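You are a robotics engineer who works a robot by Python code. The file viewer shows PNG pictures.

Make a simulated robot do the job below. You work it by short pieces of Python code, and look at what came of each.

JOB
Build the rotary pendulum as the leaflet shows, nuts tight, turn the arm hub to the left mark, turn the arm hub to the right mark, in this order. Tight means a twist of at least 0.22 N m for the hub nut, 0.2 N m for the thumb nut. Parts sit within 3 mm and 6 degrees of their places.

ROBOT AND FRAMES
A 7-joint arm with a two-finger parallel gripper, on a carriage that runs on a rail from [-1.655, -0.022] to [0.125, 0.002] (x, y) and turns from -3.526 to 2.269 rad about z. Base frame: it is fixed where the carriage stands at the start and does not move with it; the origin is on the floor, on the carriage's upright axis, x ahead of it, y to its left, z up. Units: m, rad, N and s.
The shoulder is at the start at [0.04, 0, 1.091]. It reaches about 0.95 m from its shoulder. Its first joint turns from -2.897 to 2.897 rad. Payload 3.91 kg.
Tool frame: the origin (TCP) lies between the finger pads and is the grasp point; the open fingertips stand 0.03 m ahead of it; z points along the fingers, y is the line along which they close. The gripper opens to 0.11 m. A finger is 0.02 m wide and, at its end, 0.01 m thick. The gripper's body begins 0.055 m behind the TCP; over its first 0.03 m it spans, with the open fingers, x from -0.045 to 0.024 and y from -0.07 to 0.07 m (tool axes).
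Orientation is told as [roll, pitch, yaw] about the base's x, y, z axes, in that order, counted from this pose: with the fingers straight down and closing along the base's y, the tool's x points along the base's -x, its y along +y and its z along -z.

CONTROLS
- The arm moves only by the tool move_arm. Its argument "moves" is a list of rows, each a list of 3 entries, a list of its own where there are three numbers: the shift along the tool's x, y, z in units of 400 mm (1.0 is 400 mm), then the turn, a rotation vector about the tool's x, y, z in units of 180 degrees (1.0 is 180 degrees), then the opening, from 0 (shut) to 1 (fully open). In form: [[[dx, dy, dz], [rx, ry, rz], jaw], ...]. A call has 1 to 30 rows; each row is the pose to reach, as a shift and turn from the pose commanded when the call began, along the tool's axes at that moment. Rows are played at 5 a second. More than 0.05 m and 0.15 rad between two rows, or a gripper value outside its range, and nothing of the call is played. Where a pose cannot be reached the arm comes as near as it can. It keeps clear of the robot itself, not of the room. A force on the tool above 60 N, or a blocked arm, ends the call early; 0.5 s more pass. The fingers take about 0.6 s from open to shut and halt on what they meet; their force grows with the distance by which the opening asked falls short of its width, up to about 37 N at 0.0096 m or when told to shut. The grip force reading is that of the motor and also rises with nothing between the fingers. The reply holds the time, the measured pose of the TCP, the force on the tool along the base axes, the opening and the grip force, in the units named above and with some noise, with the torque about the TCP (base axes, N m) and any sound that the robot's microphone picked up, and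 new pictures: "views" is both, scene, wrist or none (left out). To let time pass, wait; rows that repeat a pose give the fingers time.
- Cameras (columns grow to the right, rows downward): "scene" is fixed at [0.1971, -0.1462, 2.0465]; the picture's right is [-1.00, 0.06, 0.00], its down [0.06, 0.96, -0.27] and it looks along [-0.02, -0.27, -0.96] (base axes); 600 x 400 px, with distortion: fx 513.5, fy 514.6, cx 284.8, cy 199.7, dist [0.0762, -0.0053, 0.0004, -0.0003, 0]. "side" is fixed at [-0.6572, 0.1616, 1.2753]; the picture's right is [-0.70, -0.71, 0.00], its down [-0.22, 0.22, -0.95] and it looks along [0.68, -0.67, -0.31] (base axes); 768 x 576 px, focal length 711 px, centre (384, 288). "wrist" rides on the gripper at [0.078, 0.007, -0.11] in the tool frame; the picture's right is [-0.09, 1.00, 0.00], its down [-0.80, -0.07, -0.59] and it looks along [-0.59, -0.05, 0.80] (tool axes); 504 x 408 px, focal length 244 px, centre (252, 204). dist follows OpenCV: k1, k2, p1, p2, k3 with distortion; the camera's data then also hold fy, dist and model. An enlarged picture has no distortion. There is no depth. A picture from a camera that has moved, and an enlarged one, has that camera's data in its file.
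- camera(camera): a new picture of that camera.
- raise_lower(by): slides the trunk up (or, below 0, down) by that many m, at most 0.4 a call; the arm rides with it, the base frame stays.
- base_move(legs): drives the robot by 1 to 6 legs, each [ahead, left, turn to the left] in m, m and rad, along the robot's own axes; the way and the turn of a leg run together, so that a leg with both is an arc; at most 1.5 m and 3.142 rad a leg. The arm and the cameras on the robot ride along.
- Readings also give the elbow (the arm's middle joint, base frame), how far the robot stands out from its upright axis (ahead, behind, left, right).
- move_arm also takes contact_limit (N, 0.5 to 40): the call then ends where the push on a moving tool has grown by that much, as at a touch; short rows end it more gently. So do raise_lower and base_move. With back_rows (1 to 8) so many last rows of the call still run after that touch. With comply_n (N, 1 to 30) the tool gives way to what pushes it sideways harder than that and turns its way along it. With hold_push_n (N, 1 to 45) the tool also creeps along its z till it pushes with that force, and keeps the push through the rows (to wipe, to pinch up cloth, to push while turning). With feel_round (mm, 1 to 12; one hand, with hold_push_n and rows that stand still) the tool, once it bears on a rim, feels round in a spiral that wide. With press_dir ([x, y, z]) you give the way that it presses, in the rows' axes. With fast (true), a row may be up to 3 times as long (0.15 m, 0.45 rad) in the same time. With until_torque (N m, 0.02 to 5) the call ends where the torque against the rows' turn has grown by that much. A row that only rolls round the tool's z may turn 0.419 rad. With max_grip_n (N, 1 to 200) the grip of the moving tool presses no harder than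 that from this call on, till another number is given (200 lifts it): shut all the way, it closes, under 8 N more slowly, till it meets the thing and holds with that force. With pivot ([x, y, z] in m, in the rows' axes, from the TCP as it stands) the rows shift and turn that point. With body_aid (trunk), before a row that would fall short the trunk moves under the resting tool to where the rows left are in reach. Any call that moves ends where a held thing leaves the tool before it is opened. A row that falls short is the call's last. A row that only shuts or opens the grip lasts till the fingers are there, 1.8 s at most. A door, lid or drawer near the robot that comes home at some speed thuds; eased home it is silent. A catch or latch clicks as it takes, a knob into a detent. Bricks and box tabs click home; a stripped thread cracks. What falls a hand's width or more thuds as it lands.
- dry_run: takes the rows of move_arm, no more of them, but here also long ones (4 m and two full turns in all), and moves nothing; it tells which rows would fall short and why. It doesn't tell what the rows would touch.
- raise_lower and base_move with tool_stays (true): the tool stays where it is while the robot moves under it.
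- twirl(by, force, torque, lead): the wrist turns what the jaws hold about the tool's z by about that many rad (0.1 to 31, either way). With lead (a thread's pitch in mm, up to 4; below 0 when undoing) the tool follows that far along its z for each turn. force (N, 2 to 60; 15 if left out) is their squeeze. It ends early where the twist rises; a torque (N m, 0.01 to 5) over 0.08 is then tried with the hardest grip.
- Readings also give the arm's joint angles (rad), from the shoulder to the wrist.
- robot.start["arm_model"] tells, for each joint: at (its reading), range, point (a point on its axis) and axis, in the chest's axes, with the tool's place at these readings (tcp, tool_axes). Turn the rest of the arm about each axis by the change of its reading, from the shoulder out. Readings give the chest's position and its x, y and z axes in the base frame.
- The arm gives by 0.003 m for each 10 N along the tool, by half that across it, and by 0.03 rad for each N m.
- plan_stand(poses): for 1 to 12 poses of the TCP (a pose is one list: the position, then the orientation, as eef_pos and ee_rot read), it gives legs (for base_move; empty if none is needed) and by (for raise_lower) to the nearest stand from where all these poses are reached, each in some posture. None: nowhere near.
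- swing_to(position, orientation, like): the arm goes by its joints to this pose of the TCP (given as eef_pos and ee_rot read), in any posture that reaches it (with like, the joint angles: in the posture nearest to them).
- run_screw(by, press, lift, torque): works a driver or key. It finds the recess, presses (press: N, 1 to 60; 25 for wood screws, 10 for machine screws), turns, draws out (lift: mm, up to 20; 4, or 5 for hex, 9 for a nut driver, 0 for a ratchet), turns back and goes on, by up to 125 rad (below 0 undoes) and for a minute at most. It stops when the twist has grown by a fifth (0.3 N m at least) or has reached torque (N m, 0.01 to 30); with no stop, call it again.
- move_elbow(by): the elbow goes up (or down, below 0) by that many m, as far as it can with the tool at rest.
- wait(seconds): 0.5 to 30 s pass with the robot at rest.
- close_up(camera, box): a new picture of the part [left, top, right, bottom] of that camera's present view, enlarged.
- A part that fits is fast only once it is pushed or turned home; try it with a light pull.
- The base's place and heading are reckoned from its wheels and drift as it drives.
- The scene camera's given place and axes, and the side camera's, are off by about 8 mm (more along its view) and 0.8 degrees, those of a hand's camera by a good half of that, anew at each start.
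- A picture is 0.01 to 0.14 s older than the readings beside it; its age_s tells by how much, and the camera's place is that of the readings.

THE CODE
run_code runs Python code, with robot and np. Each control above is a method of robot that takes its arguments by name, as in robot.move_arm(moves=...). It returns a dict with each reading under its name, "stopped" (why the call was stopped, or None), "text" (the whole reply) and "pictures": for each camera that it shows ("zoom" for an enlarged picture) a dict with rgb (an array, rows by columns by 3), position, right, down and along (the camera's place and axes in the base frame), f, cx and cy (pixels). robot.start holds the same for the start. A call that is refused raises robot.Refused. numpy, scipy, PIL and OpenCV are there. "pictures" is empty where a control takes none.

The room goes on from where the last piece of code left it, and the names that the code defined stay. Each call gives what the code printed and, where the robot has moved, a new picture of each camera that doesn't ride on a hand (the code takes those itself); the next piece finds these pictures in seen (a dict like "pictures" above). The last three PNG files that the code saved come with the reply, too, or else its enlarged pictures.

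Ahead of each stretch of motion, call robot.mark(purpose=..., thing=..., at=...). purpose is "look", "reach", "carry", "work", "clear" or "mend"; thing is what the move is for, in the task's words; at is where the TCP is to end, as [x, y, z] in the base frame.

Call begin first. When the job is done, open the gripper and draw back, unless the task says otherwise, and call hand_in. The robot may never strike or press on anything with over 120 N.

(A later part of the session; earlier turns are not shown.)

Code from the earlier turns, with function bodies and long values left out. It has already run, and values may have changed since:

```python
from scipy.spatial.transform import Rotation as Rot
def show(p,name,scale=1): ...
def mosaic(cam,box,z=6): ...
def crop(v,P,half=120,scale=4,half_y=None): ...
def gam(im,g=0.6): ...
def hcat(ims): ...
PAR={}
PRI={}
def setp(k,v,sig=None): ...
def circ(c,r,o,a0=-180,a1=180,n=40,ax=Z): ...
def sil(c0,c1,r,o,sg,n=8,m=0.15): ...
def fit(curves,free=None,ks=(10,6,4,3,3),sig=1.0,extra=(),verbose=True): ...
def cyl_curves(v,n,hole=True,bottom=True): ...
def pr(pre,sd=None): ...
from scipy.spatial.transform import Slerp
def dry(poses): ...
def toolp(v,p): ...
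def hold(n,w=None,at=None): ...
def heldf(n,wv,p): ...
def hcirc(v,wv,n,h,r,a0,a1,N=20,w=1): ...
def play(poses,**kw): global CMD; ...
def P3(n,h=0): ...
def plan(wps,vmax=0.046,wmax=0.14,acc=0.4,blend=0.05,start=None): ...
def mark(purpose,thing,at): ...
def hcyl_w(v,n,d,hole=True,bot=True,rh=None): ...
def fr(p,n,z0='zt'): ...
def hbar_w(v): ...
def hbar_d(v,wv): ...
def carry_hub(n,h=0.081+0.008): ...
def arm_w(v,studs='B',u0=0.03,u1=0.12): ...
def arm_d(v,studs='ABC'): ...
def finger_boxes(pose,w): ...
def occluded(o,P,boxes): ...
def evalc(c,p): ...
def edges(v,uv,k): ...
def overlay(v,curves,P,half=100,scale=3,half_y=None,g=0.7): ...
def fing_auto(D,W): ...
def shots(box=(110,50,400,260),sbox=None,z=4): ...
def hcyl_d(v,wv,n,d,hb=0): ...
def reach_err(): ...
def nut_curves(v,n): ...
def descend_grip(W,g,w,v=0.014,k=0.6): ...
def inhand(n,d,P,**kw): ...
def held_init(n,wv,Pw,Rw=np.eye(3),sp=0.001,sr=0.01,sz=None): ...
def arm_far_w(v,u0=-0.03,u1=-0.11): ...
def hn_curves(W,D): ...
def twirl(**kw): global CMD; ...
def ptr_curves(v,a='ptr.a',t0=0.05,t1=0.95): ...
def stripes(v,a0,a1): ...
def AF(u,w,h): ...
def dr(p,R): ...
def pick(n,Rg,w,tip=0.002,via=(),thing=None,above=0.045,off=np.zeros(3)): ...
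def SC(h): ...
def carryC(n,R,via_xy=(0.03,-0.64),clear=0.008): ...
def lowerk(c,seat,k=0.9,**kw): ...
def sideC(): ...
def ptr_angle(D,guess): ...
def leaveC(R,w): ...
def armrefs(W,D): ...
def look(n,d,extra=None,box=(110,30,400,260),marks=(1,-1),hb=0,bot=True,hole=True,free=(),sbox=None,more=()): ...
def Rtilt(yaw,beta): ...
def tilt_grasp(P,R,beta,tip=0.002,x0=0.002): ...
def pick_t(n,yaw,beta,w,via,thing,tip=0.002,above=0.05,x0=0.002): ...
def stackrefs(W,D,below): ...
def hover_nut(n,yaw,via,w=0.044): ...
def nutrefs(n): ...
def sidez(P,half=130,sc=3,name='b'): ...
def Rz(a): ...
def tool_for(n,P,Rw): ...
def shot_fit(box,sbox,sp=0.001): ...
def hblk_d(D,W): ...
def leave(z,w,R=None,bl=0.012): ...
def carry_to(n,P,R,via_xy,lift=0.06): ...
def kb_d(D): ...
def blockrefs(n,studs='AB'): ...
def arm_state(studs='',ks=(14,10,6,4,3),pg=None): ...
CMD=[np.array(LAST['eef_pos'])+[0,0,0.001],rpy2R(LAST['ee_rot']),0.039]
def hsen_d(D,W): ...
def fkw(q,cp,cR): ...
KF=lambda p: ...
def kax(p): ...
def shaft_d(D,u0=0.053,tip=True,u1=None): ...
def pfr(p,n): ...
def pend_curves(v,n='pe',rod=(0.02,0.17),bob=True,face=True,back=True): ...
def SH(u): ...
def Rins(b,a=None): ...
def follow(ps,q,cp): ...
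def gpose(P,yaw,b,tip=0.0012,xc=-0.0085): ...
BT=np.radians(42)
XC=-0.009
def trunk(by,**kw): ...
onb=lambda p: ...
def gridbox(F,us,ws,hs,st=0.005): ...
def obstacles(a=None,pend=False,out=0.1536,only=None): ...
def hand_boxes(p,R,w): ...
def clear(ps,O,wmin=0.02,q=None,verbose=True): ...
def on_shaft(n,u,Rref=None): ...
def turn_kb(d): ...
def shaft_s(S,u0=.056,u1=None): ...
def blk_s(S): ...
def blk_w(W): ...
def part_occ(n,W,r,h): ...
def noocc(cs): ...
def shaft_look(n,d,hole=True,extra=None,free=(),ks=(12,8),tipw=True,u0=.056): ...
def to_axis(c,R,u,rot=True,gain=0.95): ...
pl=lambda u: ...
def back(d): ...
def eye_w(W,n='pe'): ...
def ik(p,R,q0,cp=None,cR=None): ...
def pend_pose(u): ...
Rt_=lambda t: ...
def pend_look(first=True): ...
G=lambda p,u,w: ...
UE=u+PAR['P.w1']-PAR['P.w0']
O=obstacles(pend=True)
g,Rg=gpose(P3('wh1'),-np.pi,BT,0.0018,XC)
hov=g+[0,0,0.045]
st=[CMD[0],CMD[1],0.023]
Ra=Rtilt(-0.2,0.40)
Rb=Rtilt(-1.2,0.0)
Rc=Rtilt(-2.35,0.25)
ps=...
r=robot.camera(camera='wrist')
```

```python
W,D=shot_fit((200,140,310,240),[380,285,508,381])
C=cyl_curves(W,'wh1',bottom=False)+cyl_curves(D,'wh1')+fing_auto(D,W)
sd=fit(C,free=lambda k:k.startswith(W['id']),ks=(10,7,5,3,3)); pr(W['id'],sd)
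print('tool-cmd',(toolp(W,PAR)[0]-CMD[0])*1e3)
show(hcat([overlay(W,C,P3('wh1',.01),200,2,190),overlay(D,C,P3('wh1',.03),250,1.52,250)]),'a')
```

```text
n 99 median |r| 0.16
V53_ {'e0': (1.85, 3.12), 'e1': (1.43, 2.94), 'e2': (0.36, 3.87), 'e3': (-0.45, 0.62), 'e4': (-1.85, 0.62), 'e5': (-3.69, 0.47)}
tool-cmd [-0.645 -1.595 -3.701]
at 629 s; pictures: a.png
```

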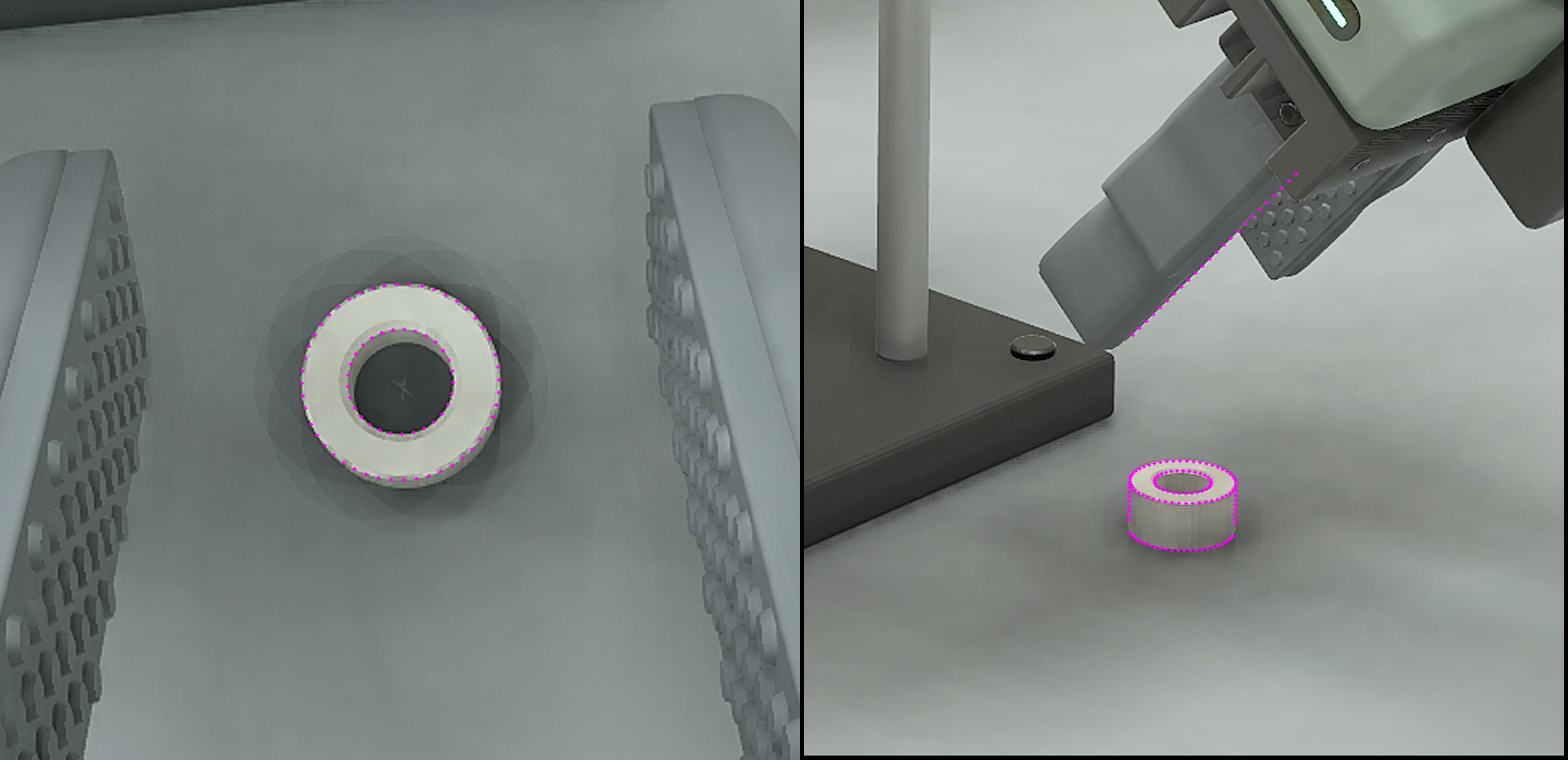

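```python
descend_grip(W,g,0.034,v=0.016,k=0.9)
W,D=shot_fit((180,130,330,260),[380,300,508,396])
held_init('s2',W,P3('wh1'),sp=0.002,sr=0.02)
C=hcyl_w(W,'s2','wh',bot=False)+hcyl_d(D,W,'s2','wh')+fing_auto(D,W)
onb=lambda p:(heldf('s2',W,p)[0][2]-p['zt'])/0.0005
sd=fit(C,free=lambda k:k.startswith(('s2',W['id'])),ks=(16,10,6,4,3),extra=[onb]); pr('s2',sd); pr(W['id'],sd)
c,R=heldf('s2',W,PAR); print(c,R[:,2])
show(hcat([overlay(W,C,c,200,2,190),overlay(D,C,c,190,2,190)]),'a')
S2=mosaic('scene',[220,145,320,212]); Ck=shaft_s(S2,.086)+blk_s(S2); sd=fit(Ck,free=['kb.x','kb.a'],ks=(8,5,3)); pr('kb.',sd); show(gam(overlay(S2,Ck,SH(.05),180,2.5),1.2),'b')
for i in range(3): PAR[f's2.r{i}']=0
BIAS=np.array([-0.0002,-0.0008,-0.0035])
ph,Rh=on_shaft('s2',PAR['K.ls']+0.012); ph=ph-BIAS
ps=plan([(CMD[0]+[-0.01,0,0.06],CMD[1],0.0,0.03,0.035),(np.array([-0.03,-0.56,0.98]),Rtilt(-2.5,0.2),0.0,0.08),(np.array([0.03,-0.40,1.07]),Rtilt(-1.9,-0.45),0.0,0.08,0.035),(np.array([0.19,-0.345,1.05]),Rh,0.0,0.04,0.035),(ph,Rh,0.0,0,0.02)])
clear(ps,O); dry(ps)
```

```text
t=630.6 stop=None pos=[ 0.047 -0.688  0.812] rpy=[-0.004, 0.737, 3.14] F=[-0.7, -0.2, 0.7] T=[-0.02, -0.01, 0.02] w=0.0181 g=37.1 q=[0.14, 1.058, -0.784, 1.114, 1.316, 1.663, 0.925] chest=0.8932
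   off cmd mm [-1.7 -1.5 -3.1] mrad [ 3.  -4.   1.1]
   >> mean force: [0.2, 0.04, -0.23]
   >> joints allow a turn about the tool's z of: [2.094, -4.014]
n 135 median |r| 0.38
s2 {'.t0': (-10.55, 0.28), '.r0': (-3.7, 12.28), '.t1': (0.22, 0.05), '.r1': (4.93, 12.8), '.t2': (31.69, 0.45), '.r2': (-3.33, 12.67)}
V54_ {'e0': (-0.31, 3.53), 'e1': (-1.08, 3.42), 'e2': (0.06, 3.89), 'e3': (-0.83, 0.64), 'e4': (-1.6, 0.7), 'e5': (-3.03, 0.54)}
[ 0.061 -0.688  0.781] [-0.006  0.005  1.   ]
n 62 median |r| 0.13
kb. {'x': (197.89, 0.24), 'y': -528.54, 'a': (1530.78, 2.8), 'z': 1006.13}
0 [ 0.047 -0.686  0.824] hand 28 ('base', 2) arm 74 [ 0.135  1.037 -0.792  1.116  1.308  1.673  0.935] 0.0
1 [ 0.043 -0.686  0.851] hand 39 ('base', 2) arm 84 [ 0.145  1.009 -0.802  1.088  1.295  1.708  0.969] 0.0
2 [ 0.034 -0.677  0.879] hand 55 ('legs', 0) arm 98 [ 0.158  0.954 -0.788  1.092  1.242  1.731  0.977] 0.0
3 [ 0.026 -0.663  0.894] hand 62 ('legs', 0) arm 105 [ 0.148  0.911 -0.786  1.092  1.125  1.736  0.899] 0.0
4 [ 0.015 -0.642  0.912] hand 75 ('legs', 0) arm 116 [ 0.123  0.846 -0.795  1.133  0.997  1.732  0.798] 0.0
5 [ 0.003 -0.621  0.929] hand 91 ('plate', 0) arm 127 [ 0.087  0.783 -0.819  1.179  0.877  1.72   0.693] 0.0
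6 [-0.007 -0.599  0.947] hand 94 ('plate', 0) arm 137 [ 0.035  0.72  -0.857  1.233  0.764  1.696  0.588] 0.0
7 [-0.014 -0.577  0.964] hand 98 ('plate', 0) arm 148 [-0.034  0.647 -0.895  1.301  0.647  1.653  0.495] 0.0
8 [-0.016 -0.555  0.979] hand 101 ('plate', 0) arm 159 [-0.115  0.569 -0.929  1.374  0.534  1.596  0.426] 0.0
9 [-0.016 -0.538  0.991] hand 103 ('plate', 0) arm 173 [-0.199  0.476 -0.958  1.467  0.456  1.501  0.383] 0.0
10 [-0.013 -0.52   1.002] hand 103 ('plate', 0) arm 185 [-0.296  0.373 -0.985  1.558  0.364  1.405  0.366] 0.0
11 [-0.008 -0.501  1.013] hand 105 ('plate', 0) arm 192 [-0.406  0.252 -1.002  1.646  0.245  1.309  0.386] 0.0
12 [-0.001 -0.482  1.024] hand 110 ('plate', 0) arm 192 [-0.508  0.107 -0.982  1.731  0.083  1.224  0.46 ] 0.0
13 [ 0.007 -0.462  1.035] hand 109 ('nuts', 4) arm 194 [-0.555 -0.046 -0.895  1.81  -0.104  1.167  0.566] 0.0
14 [ 0.015 -0.444  1.044] hand 107 ('nuts', 4) arm 199 [-0.558 -0.171 -0.782  1.883 -0.261  1.134  0.654] 0.0
15 [ 0.026 -0.429  1.052] hand 107 ('pend', 4) arm 205 [-0.548 -0.266 -0.676  1.951 -0.382  1.109  0.718] 0.0
16 [ 0.038 -0.415  1.057] hand 106 ('pend', 4) arm 209 [-0.538 -0.339 -0.58   2.016 -0.48   1.084  0.766] 0.0
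17 [ 0.061 -0.395  1.062] hand 107 ('shaft', 4) arm 214 [-0.529 -0.417 -0.463  2.092 -0.56   1.053  0.847] 0.0
18 [ 0.092 -0.379  1.062] hand 91 ('pend', 0) arm 215 [-0.527 -0.465 -0.35   2.165 -0.626  1.006  0.94 ] 0.0
19 [ 0.125 -0.367  1.058] hand 65 ('shaft', 0) arm 215 [-0.528 -0.481 -0.247  2.226 -0.691  0.95   1.039] 0.0
20 [ 0.157 -0.356  1.054] hand 49 ('shaft', 0) arm 219 [-0.527 -0.483 -0.145  2.277 -0.764  0.897  1.147] 0.0
21 [ 0.174 -0.355  1.051] hand 46 ('shaft', 0) arm 219 [-0.517 -0.482 -0.091  2.318 -0.846  0.832  1.217] 0.0
22 [ 0.191 -0.362  1.046] hand 38 ('shaft', 0) arm 210 [-0.513 -0.43  -0.069  2.303 -0.866  0.811  1.264] 0.0
23 [ 0.201 -0.378  1.04 ] hand 21 ('shaft', 0) arm 194 [-0.504 -0.372 -0.076  2.279 -0.886  0.777  1.286] 0.0
24 [ 0.204 -0.387  1.038] hand 14 ('shaft', 0) arm 186 [-0.499 -0.347 -0.084  2.268 -0.895  0.759  1.29 ] 0.0
25 rows: every row is in reach
at 631 s; pictures: scene, side, a.png, b.png
```

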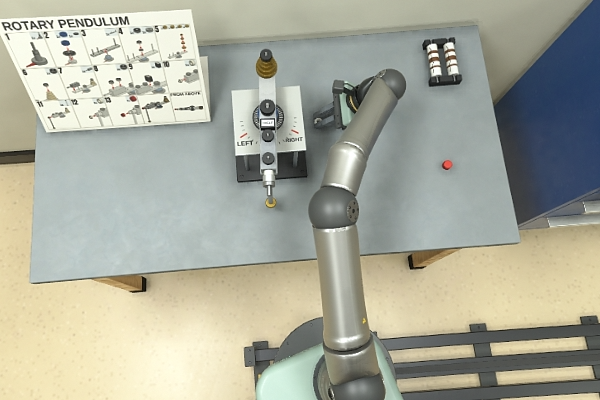

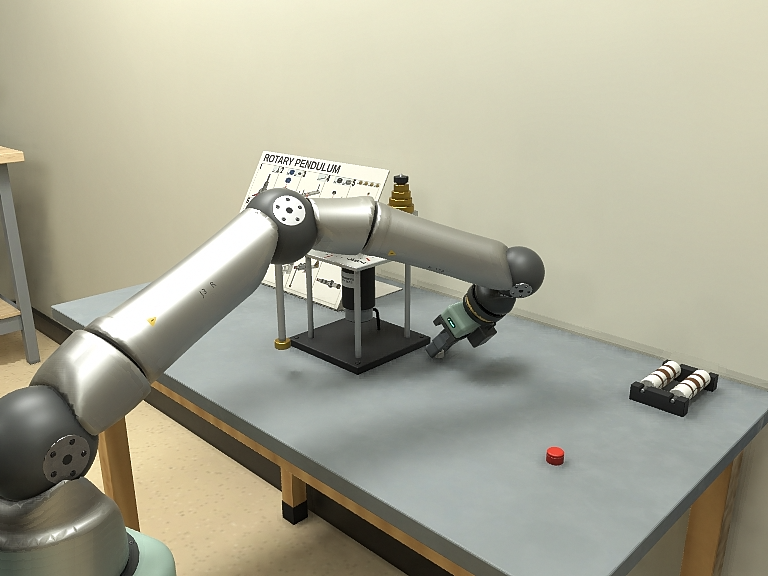

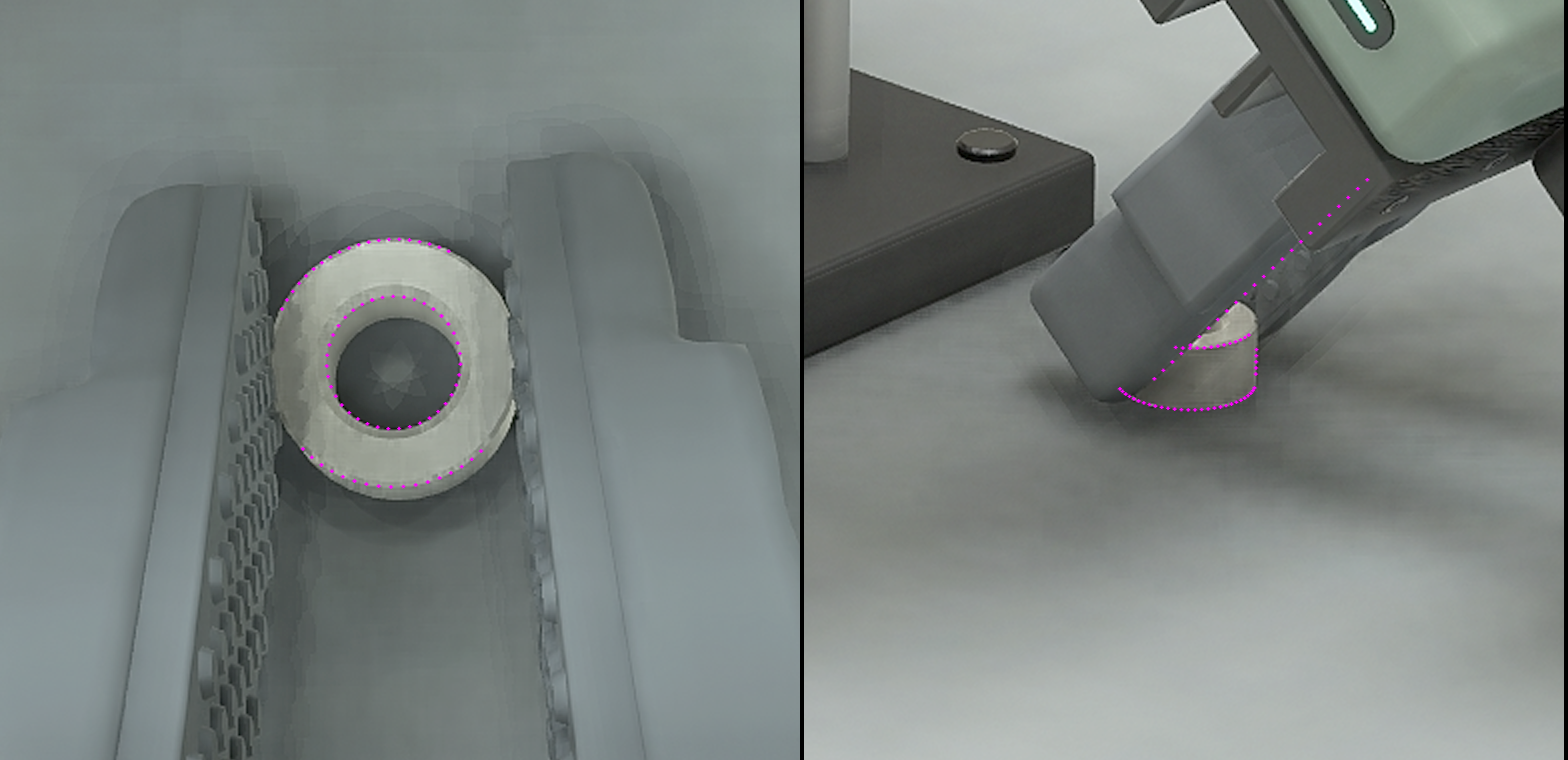

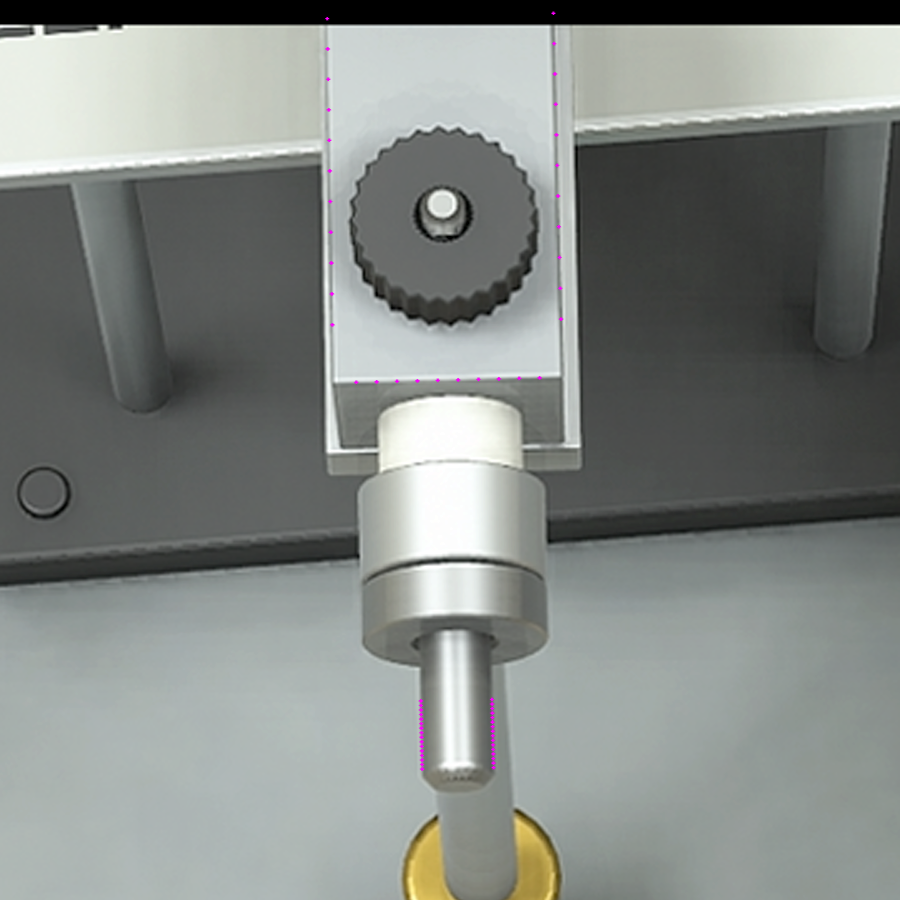

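```python
ps=plan([(CMD[0]+[-0.01,0,0.06],CMD[1],0.0,0.03,0.035),(np.array([-0.03,-0.56,0.98]),Rtilt(-2.5,0.2),0.0,0.08),(np.array([0.02,-0.39,1.07]),Rtilt(-1.9,-0.5),0.0,0.08,0.036),(np.array([0.19,-0.335,1.055]),Rh,0.0,0.04,0.028),(ph,Rh,0.0,0,0.02)])
print(clear(ps,O,verbose=False)); dry(ps)
mark('carry','white spacer',on_shaft('s2',UE)[0])
play(ps)
r=robot.camera(camera='wrist'); show(r['pictures']['wrist'],'c',1.6)
```

```text
0.01381753957812588
27 rows: every row is in reach
t=638.7 stop=None pos=[ 0.203 -0.389  1.034] rpy=[0.004, -0.832, -1.61] F=[-0.9, -0.2, -0.5] T=[0.0, -0.02, 0.0] w=0.0181 g=37.0 q=[1.405, -1.089, 0.85, 2.271, 1.127, 0.976, -0.531] chest=0.8936
   off cmd mm [-0.5 -2.4 -4.3] mrad [ 5.6 -2.9  3.8]
   >> joints allow a turn about the tool's z of: [3.665, -0.349]
at 639 s; pictures: scene, side, c.png
```

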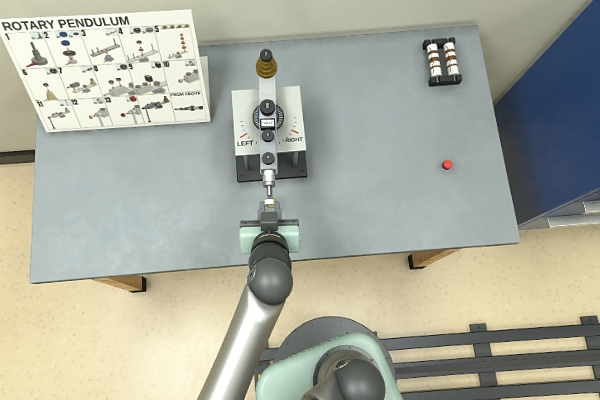

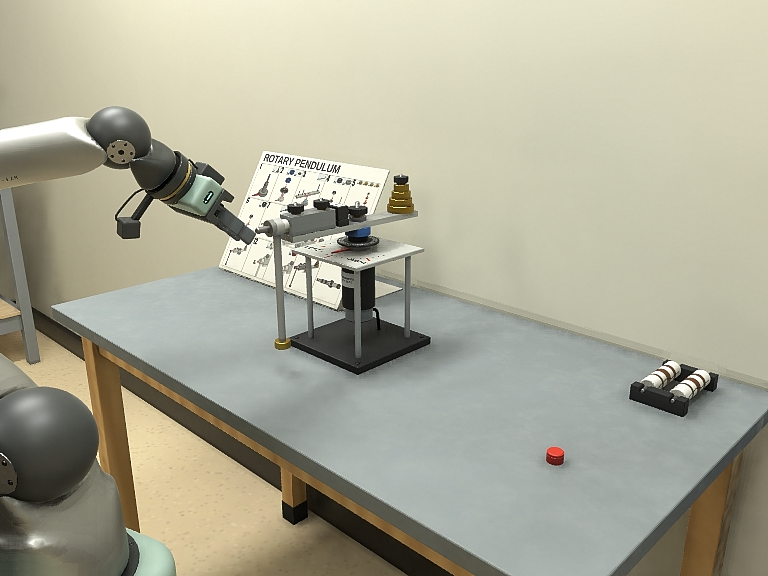

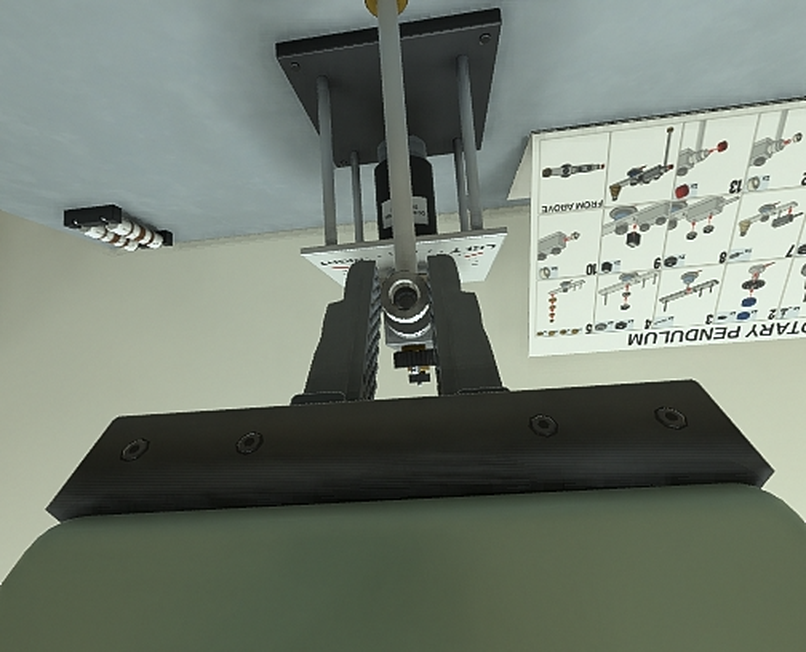

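```python
setp('K.ue',UE,0.0003)
def shaft_look(n,d,hole=True,extra=None,free=('kb.x','kb.a'),ks=(12,8),u0=.084,ucap=None):
    W,D=shot_fit((200,130,310,250),[205,180,333,276]); S=mosaic('scene',[220,155,320,222])
    for i in range(3): PRI[f'{n}.t{i}']=(PAR[f'{n}.t{i}'],0.00005 if i==1 else 0.0007); PRI[f'{n}.r{i}']=(PAR[f'{n}.r{i}'],0.015)
    setp('kb.x',PAR['kb.x'],.0005); setp('kb.a',PAR['kb.a'],.005)
    W['occ']=W['occ']+part_occ(n,W,PAR[d+'.r'],PAR[d+'.h']); S['occ']=D['occ']
    Cp=noocc([hcirc(W,W,n,d+'.h',d+'.r',-60,60,24,.7),hcirc(W,W,n,d+'.h',d+'.r',130,230,20,.7),hcirc(W,W,n,0,d+'.r',-45,45,20)]+([hcirc(W,W,n,d+'.h',0.0062,-180,180,40,.7)] if hole else []))
    Cs=noocc([hcirc(S,W,n,0,d+'.r',-55,55,20),hcirc(S,W,n,d+'.h',d+'.r',130,230,20),hcirc(S,W,n,d+'.h',d+'.r',-60,60,20,.7)])
    ez=lambda p,u:KF(p)(u,0,p['K.zs'])
    Ce=[(W,lambda p,o:circ(ez(p,p['K.ue']),p['P.re'],o,-45,45,20,kax(p))),blk_w(W)[2],(S,lambda p,o:circ(ez(p,p['K.ue']),p['P.re'],o,-60,60,20,kax(p)))]
    Ce+=[(S,lambda p,o,s=s:sil(ez(p,p['K.ue']-.021),ez(p,p['K.ue']),p['P.re'],o,s,12,.1)) for s in (1,-1)]
    C=Cp+Cs+fing_auto(D,W)+Ce+(shaft_d(D,u0)+shaft_s(S,u0) if u0 else [])+blk_s(S)+kb_d(D)[:2]+(extra(W,D,S) if extra else [])
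    sd=fit(C,free=lambda k:k.startswith((W['id'],)+tuple(free)),ks=ks)
    sd=fit(C,free=lambda k:k.startswith((n,W['id'])+tuple(free)),ks=(6,4,3,3)); pr(n,sd); pr(W['id'],sd); pr('kb.',sd)
    c,R=heldf(n,W,PAR); k=kax(PAR); u=(c-SH(0))@k; print('u-tip',(u-PAR['K.ls'])*1e3,'off axis',(c-SH(u))*1e3,'tilt',(R[:,2]-k)*1e3,'tool-cmd',(toolp(W,PAR)[0]-CMD[0])*1e3)
    show(hcat([overlay(W,C,c,170,2,190),overlay(D,C,c,190,2,190)]),'a'); show(overlay(S,C,c-k*.02,200,2,200),'b')
    return W,D,S,C,c,R
W,D,S,C,c,R=shaft_look('s2','wh')
```

```text
n 373 median |r| 0.75
n 373 median |r| 0.48
s2 {'.t0': (-10.51, 0.2), '.r0': (-4.61, 10.53), '.t1': (0.21, 0.05), '.r1': (-3.07, 9.22), '.t2': (31.8, 0.28), '.r2': (-4.14, 10.82)}
V55_ {'e0': (0.68, 2.42), 'e1': (-0.35, 3.81), 'e2': (0.76, 3.2), 'e3': (-0.05, 0.6), 'e4': (-2.85, 0.31), 'e5': (-3.05, 0.53)}
kb. {'x': (197.83, 0.23), 'y': -528.54, 'a': (1530.62, 2.81), 'z': 1006.13}
u-tip 9.918316198233565 off axis [ 0.395 -0.016  0.228] tilt [-7.115  0.258 -2.379] tool-cmd [ 0.053 -2.851 -3.15 ]
at 639 s; pictures: a.png, b.png
```

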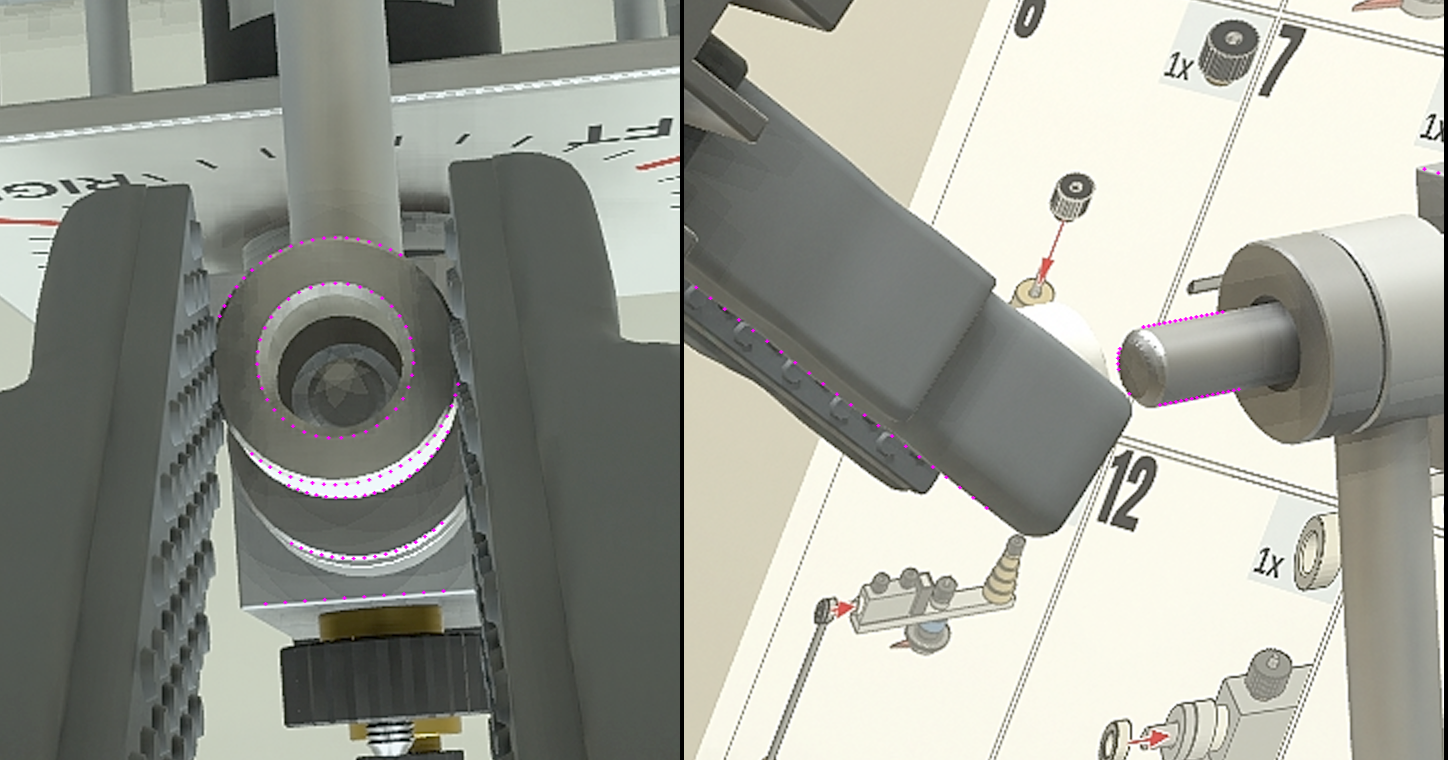

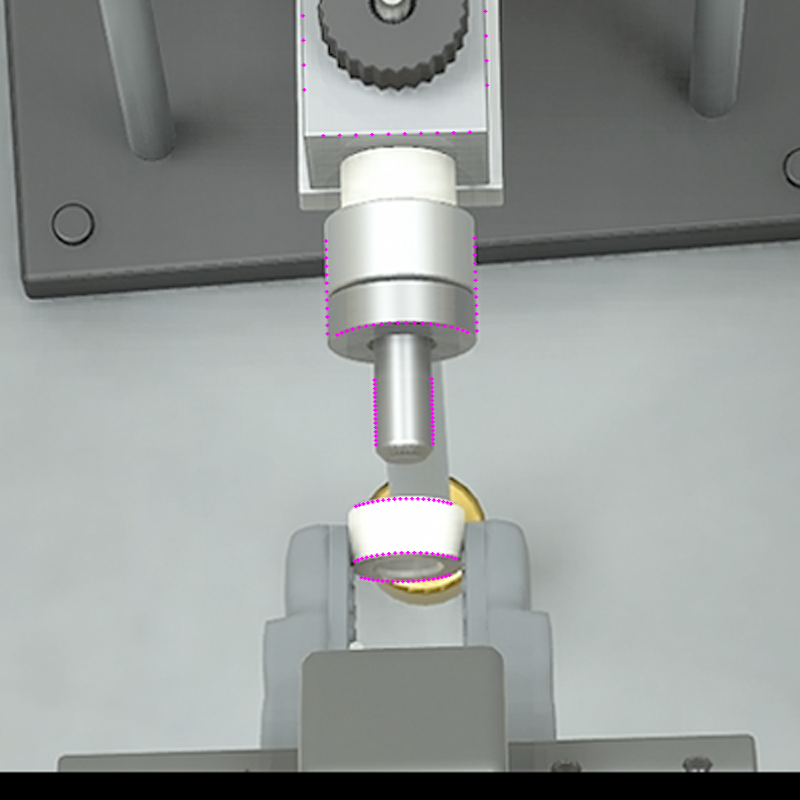

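```python
p2,R1=to_axis(c,R,UE-0.004,rot=False,gain=0.7); pS,_=to_axis(c,R,UE,rot=False,gain=0.7)
ps=plan([(p2,R1,0.0)],vmax=0.006); dry(ps)
play(ps,contact_limit=5); print('short of seat mm',(CMD[0]-pS)@kax(PAR)*1e3)
D=sidez(SH(0.08),150,2.5,'a'); S=mosaic('scene',[220,145,320,212]); show(gam(crop(S,SH(.07),180,2.5)['rgb'],0.9),'b')
```

```text
7 rows: every row is in reach
t=640.9 stop=stopped in row 7: the force on the tool changed by as much as was asked; the commanded pose now lies on the row's line, as far along as the tool got pos=[ 0.201 -0.419  1.034] rpy=[0.002, -0.841, -1.611] F=[-0.1, 0.2, 0.3] T=[-0.03, 0.02, 0.01] w=0.0181 g=36.9 q=[1.464, -1.028, 0.92, 2.225, 1.157, 0.918, -0.55] chest=0.8936
   off cmd mm [-1.4 -2.4 -3.4] mrad [-3.3 -1.2  1.3]
   >> joints allow a turn about the tool's z of: [3.665, -1.047]
   >> stopped in row 7: the force on the tool changed by as much as was asked; the commanded pose now lies on the row's line, as far along as the tool got
short of seat mm 0.729527744283543
at 641 s; pictures: scene, side, a.png, b.png
```

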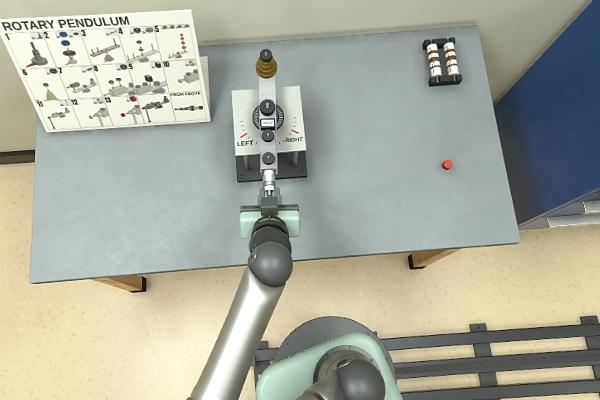

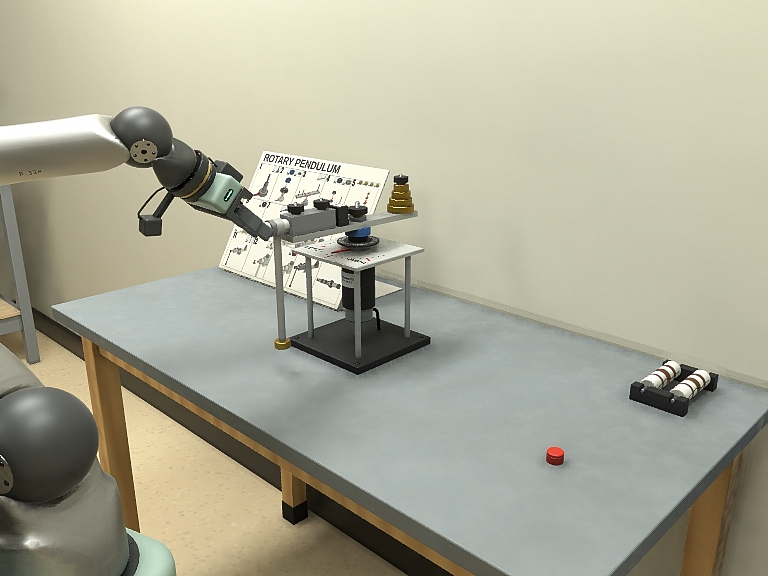

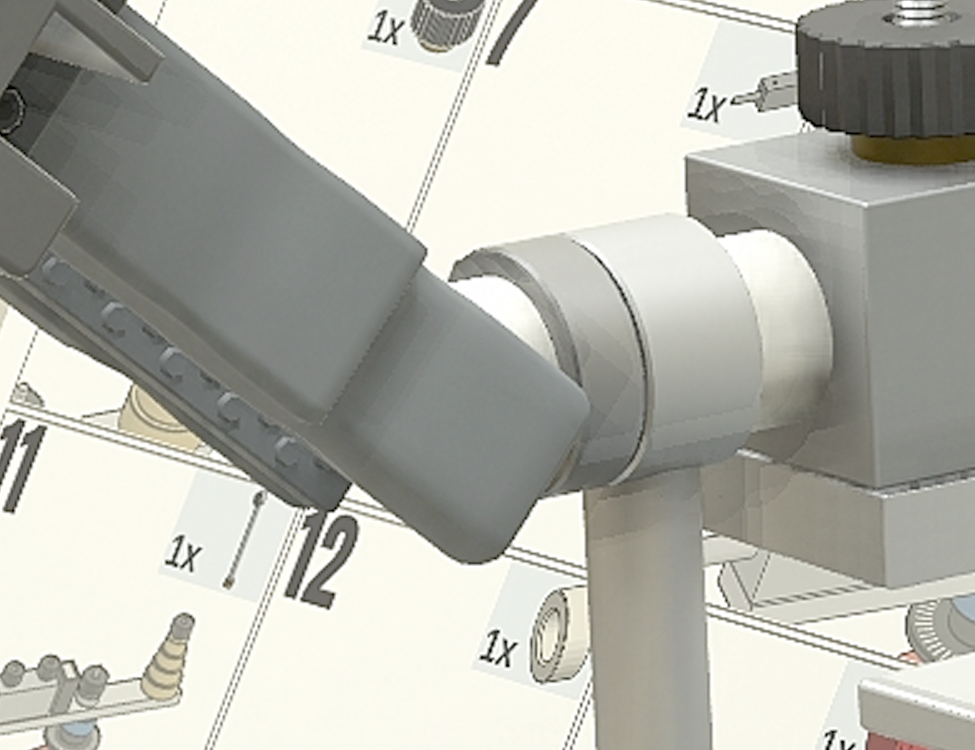

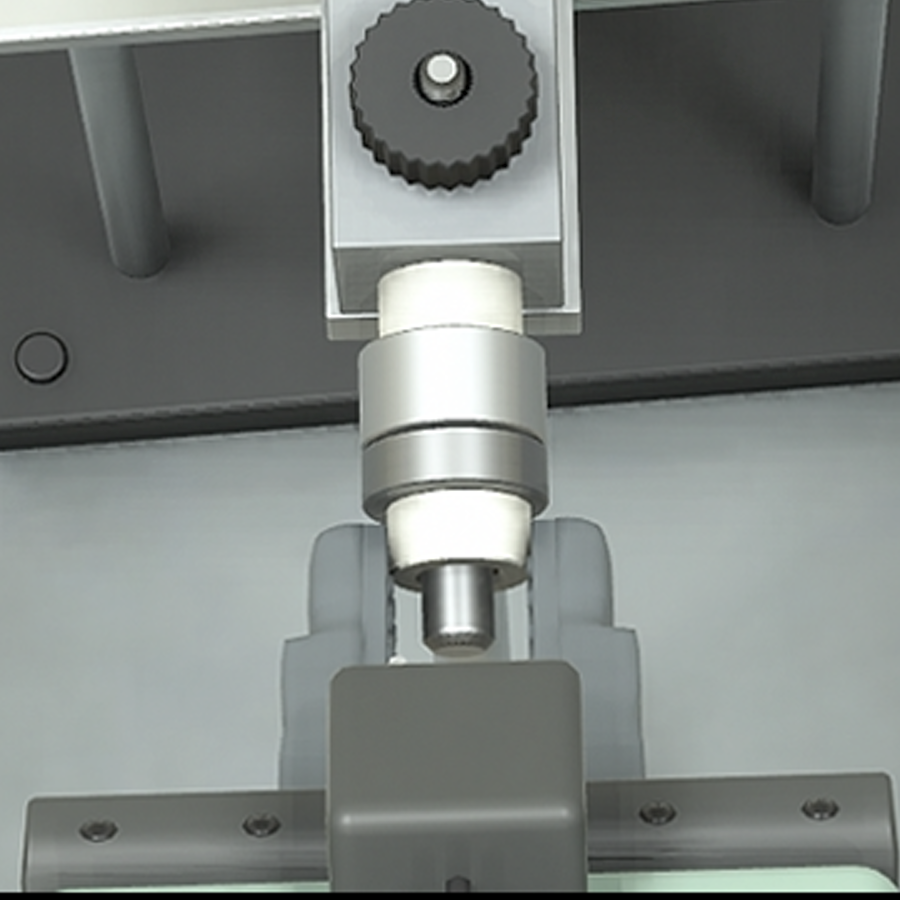

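```python
g,Rg=gpose(P3('cap'),-0.7,BT,0.002,XC); hov=g+[0,0,0.048]
st=[CMD[0],CMD[1],0.032]
Rm=Slerp([0,1],Rot.from_matrix([CMD[1],Rg]))
ps=plan([(back(0.06),CMD[1],0.032,0.02,0.03),(np.array([0.0,-0.39,1.07]),Rm([.35]).as_matrix()[0],0.04,0.08,0.036),(hov+[0.01,0.01,0.05],Rg,0.04,0.04,0.044),(hov,Rg,0.04)],start=st)
clear(ps,O); dry(ps)
```

```text
0 [ 0.202 -0.409  1.044] hand 9 ('pend', 0) arm 172 [ 1.447 -1.044  0.883  2.22   1.126  0.95  -0.527] 0.0
1 [ 0.203 -0.39   1.061] hand 14 ('shaft', 0) arm 198 [ 1.411 -1.068  0.811  2.21   1.075  1.009 -0.497] 0.0
2 [ 0.193 -0.374  1.076] hand 34 ('shaft', 0) arm 220 [ 1.389 -1.063  0.742  2.202  1.02   1.064 -0.507] 0.0
3 [ 0.162 -0.375  1.076] hand 43 ('shaft', 0) arm 220 [ 1.414 -0.97   0.724  2.181  0.941  1.105 -0.603] 0.0
4 [ 0.126 -0.379  1.075] hand 46 ('shaft', 0) arm 222 [ 1.451 -0.871  0.714  2.154  0.856  1.138 -0.7  ] 0.0
5 [ 0.091 -0.382  1.073] hand 69 ('shaft', 0) arm 228 [ 1.496 -0.774  0.715  2.116  0.764  1.17  -0.784] 0.0
6 [ 0.055 -0.386  1.071] hand 98 ('pend', 0) arm 236 [ 1.55  -0.679  0.735  2.071  0.669  1.195 -0.856] 0.0
7 [ 0.02  -0.393  1.065] hand 126 ('pend', 4) arm 241 [ 1.617 -0.582  0.783  2.025  0.573  1.201 -0.91 ] 0.0
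8 [-0.01  -0.403  1.056] hand 134 ('pend', 4) arm 241 [ 1.696 -0.486  0.869  1.976  0.468  1.198 -0.935] 0.0
9 [-0.036 -0.415  1.044] hand 143 ('pend', 4) arm 235 [ 1.813 -0.382  1.023  1.911  0.324  1.209 -0.928] 0.0
10 [-0.063 -0.431  1.028] hand 155 ('pend', 4) arm 227 [ 2.071 -0.299  1.312  1.843  0.191  1.222 -0.927] 0.0
11 [-0.09  -0.449  1.009] hand 168 ('plate', 4) arm 211 [ 2.446 -0.394  1.598  1.768  0.217  1.263 -1.075] 0.0
12 [-0.118 -0.467  0.99 ] hand 166 ('plate', 4) arm 183 [ 2.667 -0.539  1.713  1.687  0.266  1.306 -1.234] 0.0
13 [-0.145 -0.485  0.972] hand 171 ('plate', 4) arm 141 [ 2.806 -0.708  1.73   1.599  0.332  1.353 -1.395] 0.0
14 [-0.173 -0.503  0.953] hand 177 ('plate', 4) arm 64 [ 2.862 -0.974  1.572  1.544  0.516  1.417 -1.635] 7.9
15 [-0.201 -0.521  0.934] hand 168 ('bench', 4) arm 33 [ 2.862 -1.058  1.571  1.555  0.493  1.352 -1.7  ] 29.3
16 [-0.22  -0.534  0.92 ] hand 150 ('bench', 4) arm 7 [ 2.862 -1.136  1.571  1.556  0.461  1.306 -1.759] 43.2
17 [-0.238 -0.547  0.894] hand 122 ('bench', 4) arm -9 [ 2.862 -1.209  1.571  1.58   0.503  1.25  -1.788] 57.2
18 [-0.245 -0.553  0.869] hand 97 ('bench', 4) arm -15 [ 2.862 -1.269  1.571  1.6    0.567  1.219 -1.8  ] 63.9
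19 [-0.247 -0.555  0.86 ] hand 88 ('bench', 4) arm -15 [ 2.862 -1.29   1.571  1.606  0.59   1.212 -1.804] 65.6
20 rows: every row is in reach
at 641 s; pictures: scene, side
```

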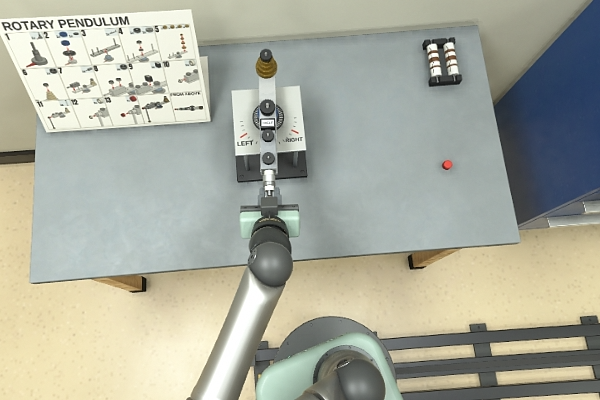

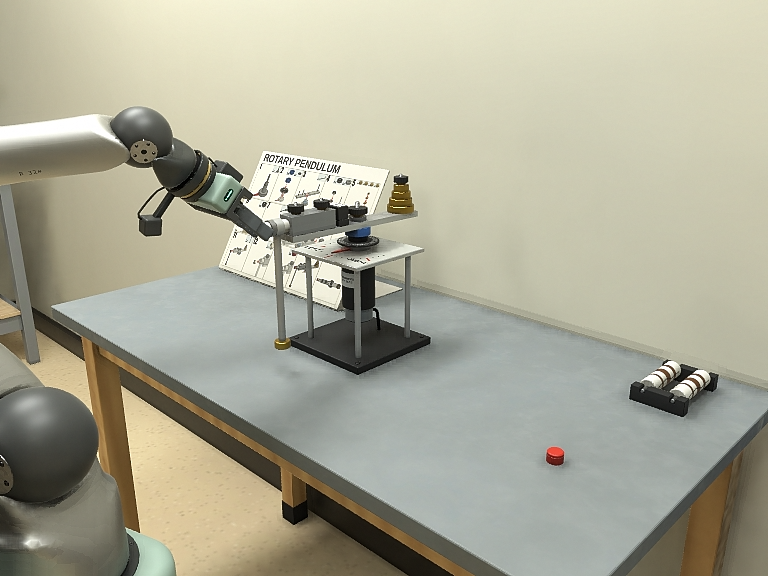

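```python
ps=plan([(back(0.06),CMD[1],0.032,0.02,0.03),(np.array([-0.11,-0.375,1.03]),Rm([.35]).as_matrix()[0],0.04,0.10,0.04),(hov+[0.01,0.015,0.05],Rg,0.04,0.04,0.044),(hov,Rg,0.04)],start=st)
clear(ps,O); dry(ps)
```

```text
0 [ 0.202 -0.41   1.044] hand 9 ('pend', 0) arm 172 [ 1.447 -1.044  0.884  2.22   1.127  0.949 -0.528] 0.0
1 [ 0.203 -0.391  1.061] hand 13 ('shaft', 0) arm 197 [ 1.413 -1.067  0.814  2.211  1.077  1.007 -0.499] 0.0
2 [ 0.193 -0.373  1.075] hand 33 ('shaft', 0) arm 220 [ 1.385 -1.069  0.74   2.211  1.026  1.057 -0.506] 0.0
3 [ 0.157 -0.372  1.071] hand 42 ('shaft', 0) arm 219 [ 1.399 -0.986  0.71   2.222  0.967  1.073 -0.614] 0.0
4 [ 0.119 -0.373  1.065] hand 49 ('shaft', 0) arm 221 [ 1.422 -0.897  0.681  2.23   0.906  1.078 -0.723] 0.0
5 [ 0.08  -0.373  1.059] hand 77 ('shaft', 0) arm 228 [ 1.453 -0.807  0.658  2.225  0.838  1.082 -0.822] 0.0
6 [ 0.041 -0.373  1.053] hand 112 ('pend', 0) arm 239 [ 1.492 -0.716  0.643  2.209  0.765  1.084 -0.911] 0.0
7 [ 0.002 -0.374  1.047] hand 138 ('pend', 4) arm 254 [ 1.536 -0.623  0.638  2.182  0.687  1.083 -0.986] 0.0
8 [-0.036 -0.375  1.04 ] hand 159 ('pend', 4) arm 269 [ 1.587 -0.526  0.651  2.144  0.599  1.077 -1.045] 0.0
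9 [-0.074 -0.383  1.031] hand 182 ('pend', 4) arm 280 [ 1.649 -0.413  0.705  2.09   0.489  1.057 -1.068] 0.0
10 [-0.104 -0.394  1.019] hand 204 ('pend', 4) arm 283 [ 1.714 -0.289  0.808  2.021  0.329  1.045 -1.03 ] 0.0
11 [-0.125 -0.407  1.008] hand 220 ('pend', 4) arm 282 [ 1.743 -0.145  0.929  1.945  0.101  1.061 -0.918] 0.0
12 [-0.144 -0.423  0.996] hand 218 ('plate', 4) arm 277 [ 1.656  0.035  0.972  1.866 -0.175  1.121 -0.757] 0.0
13 [-0.16  -0.44   0.983] hand 214 ('plate', 4) arm 270 [ 1.517  0.195  0.944  1.784 -0.397  1.223 -0.654] 0.0
14 [-0.175 -0.459  0.969] hand 212 ('plate', 4) arm 259 [ 1.386  0.329  0.897  1.697 -0.559  1.336 -0.614] 0.0
15 [-0.189 -0.478  0.955] hand 198 ('bench', 4) arm 243 [ 1.274  0.446  0.847  1.607 -0.687  1.447 -0.619] 0.0
16 [-0.204 -0.497  0.941] hand 180 ('bench', 4) arm 230 [ 1.176  0.552  0.796  1.512 -0.797  1.55  -0.656] 0.0
17 [-0.218 -0.515  0.928] hand 161 ('bench', 4) arm 219 [ 1.089  0.651  0.744  1.414 -0.898  1.644 -0.716] 0.0
18 [-0.226 -0.526  0.918] hand 147 ('bench', 4) arm 205 [ 1.015  0.717  0.689  1.349 -0.976  1.717 -0.785] 0.0
19 [-0.239 -0.543  0.892] hand 121 ('bench', 4) arm 203 [ 0.97   0.797  0.643  1.278 -1.019  1.718 -0.813] 0.0
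20 [-0.245 -0.552  0.868] hand 97 ('bench', 4) arm 202 [ 0.959  0.848  0.629  1.251 -1.038  1.697 -0.802] 0.0
21 [-0.247 -0.555  0.86 ] hand 88 ('bench', 4) arm 202 [ 0.955  0.864  0.625  1.245 -1.044  1.689 -0.797] 0.0
22 rows: every row is in reach
at 641 s; pictures: scene, side
```

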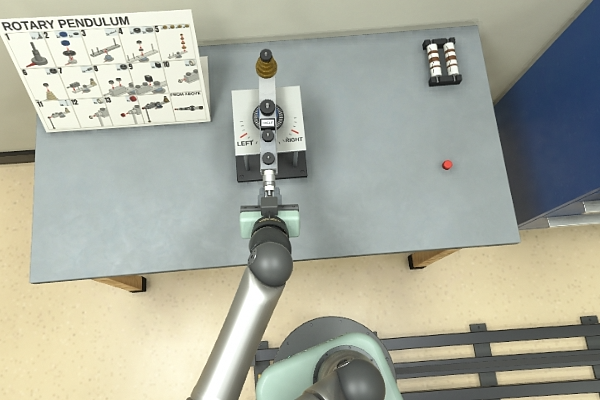

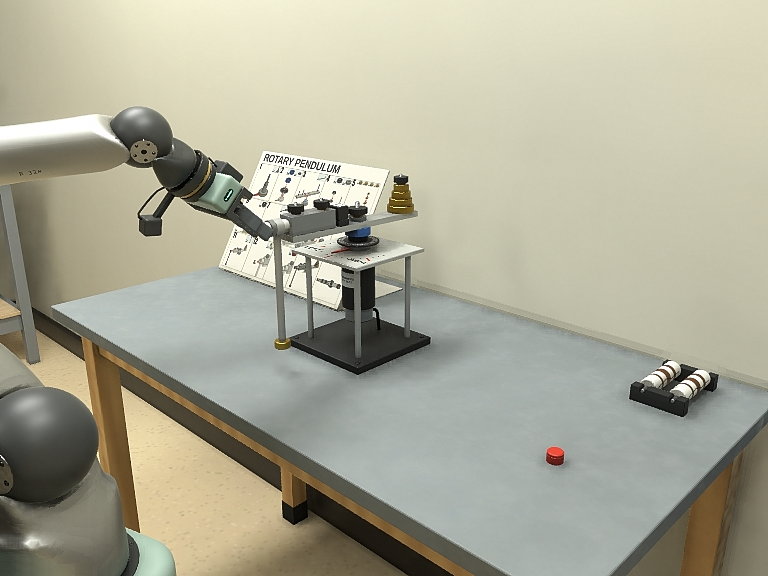

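```python
robot.mark(purpose='clear',thing='white spacer',at=[float(x) for x in back(0.06)])
play(hold(1,0.032))
mark('reach','red cap',g)
play(ps)
W,D=shot_fit((200,140,310,240),[495,385,623,481])
C=cyl_curves(W,'cap',hole=False,bottom=False)+cyl_curves(D,'cap',hole=False)+fing_auto(D,W)
sd=fit(C,free=lambda k:k.startswith(W['id']),ks=(12,8,5,3,3)); pr(W['id'],sd)
print('tool-cmd',(toolp(W,PAR)[0]-CMD[0])*1e3)
show(hcat([overlay(W,C,P3('cap',.01),200,2,190),overlay(D,C,P3('cap',.03),250,1.52,250)]),'a')
S2=mosaic('scene',[220,145,320,212]); show(gam(overlay(S2,blk_s(S2),SH(.06),180,2.5),1.2),'b')
```

```text
t=641.4 stop=None pos=[ 0.201 -0.419  1.034] rpy=[0.002, -0.841, -1.611] F=[0.7, 0.1, 0.5] T=[-0.01, -0.01, -0.02] w=0.0324 g=0.0 q=[1.464, -1.028, 0.92, 2.225, 1.159, 0.918, -0.55] chest=0.8936
   off cmd mm [-1.4 -2.4 -3.4] mrad [-3.3 -1.2  1.3]
   >> mean force: [-0.21, 0.0, -0.31]
   >> joints allow a turn about the tool's z of: [3.665, -1.047]
t=646.2 stop=None pos=[-0.244 -0.561  0.857] rpy=[-0.001, 0.733, -0.701] F=[0.2, -0.8, -0.9] T=[0.01, 0.01, -0.01] w=0.0395 g=0.0 q=[0.995, 0.911, 0.733, 1.223, -1.117, 1.747, -0.77] chest=0.8919
   off cmd mm [ 2.7 -6.2 -2.6] mrad [-0.6  0.4 -0.3]
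   >> joints allow a turn about the tool's z of: [4.014, -2.269]
n 86 median |r| 0.25
V56_ {'e0': (-0.53, 2.84), 'e1': (-0.85, 2.54), 'e2': (0.61, 3.45), 'e3': (3.33, 0.53), 'e4': (-6.34, 0.54), 'e5': (-2.4, 0.79)}
tool-cmd [ 3.444 -6.417 -2.413]
at 646 s; pictures: scene, side, a.png, b.png
```

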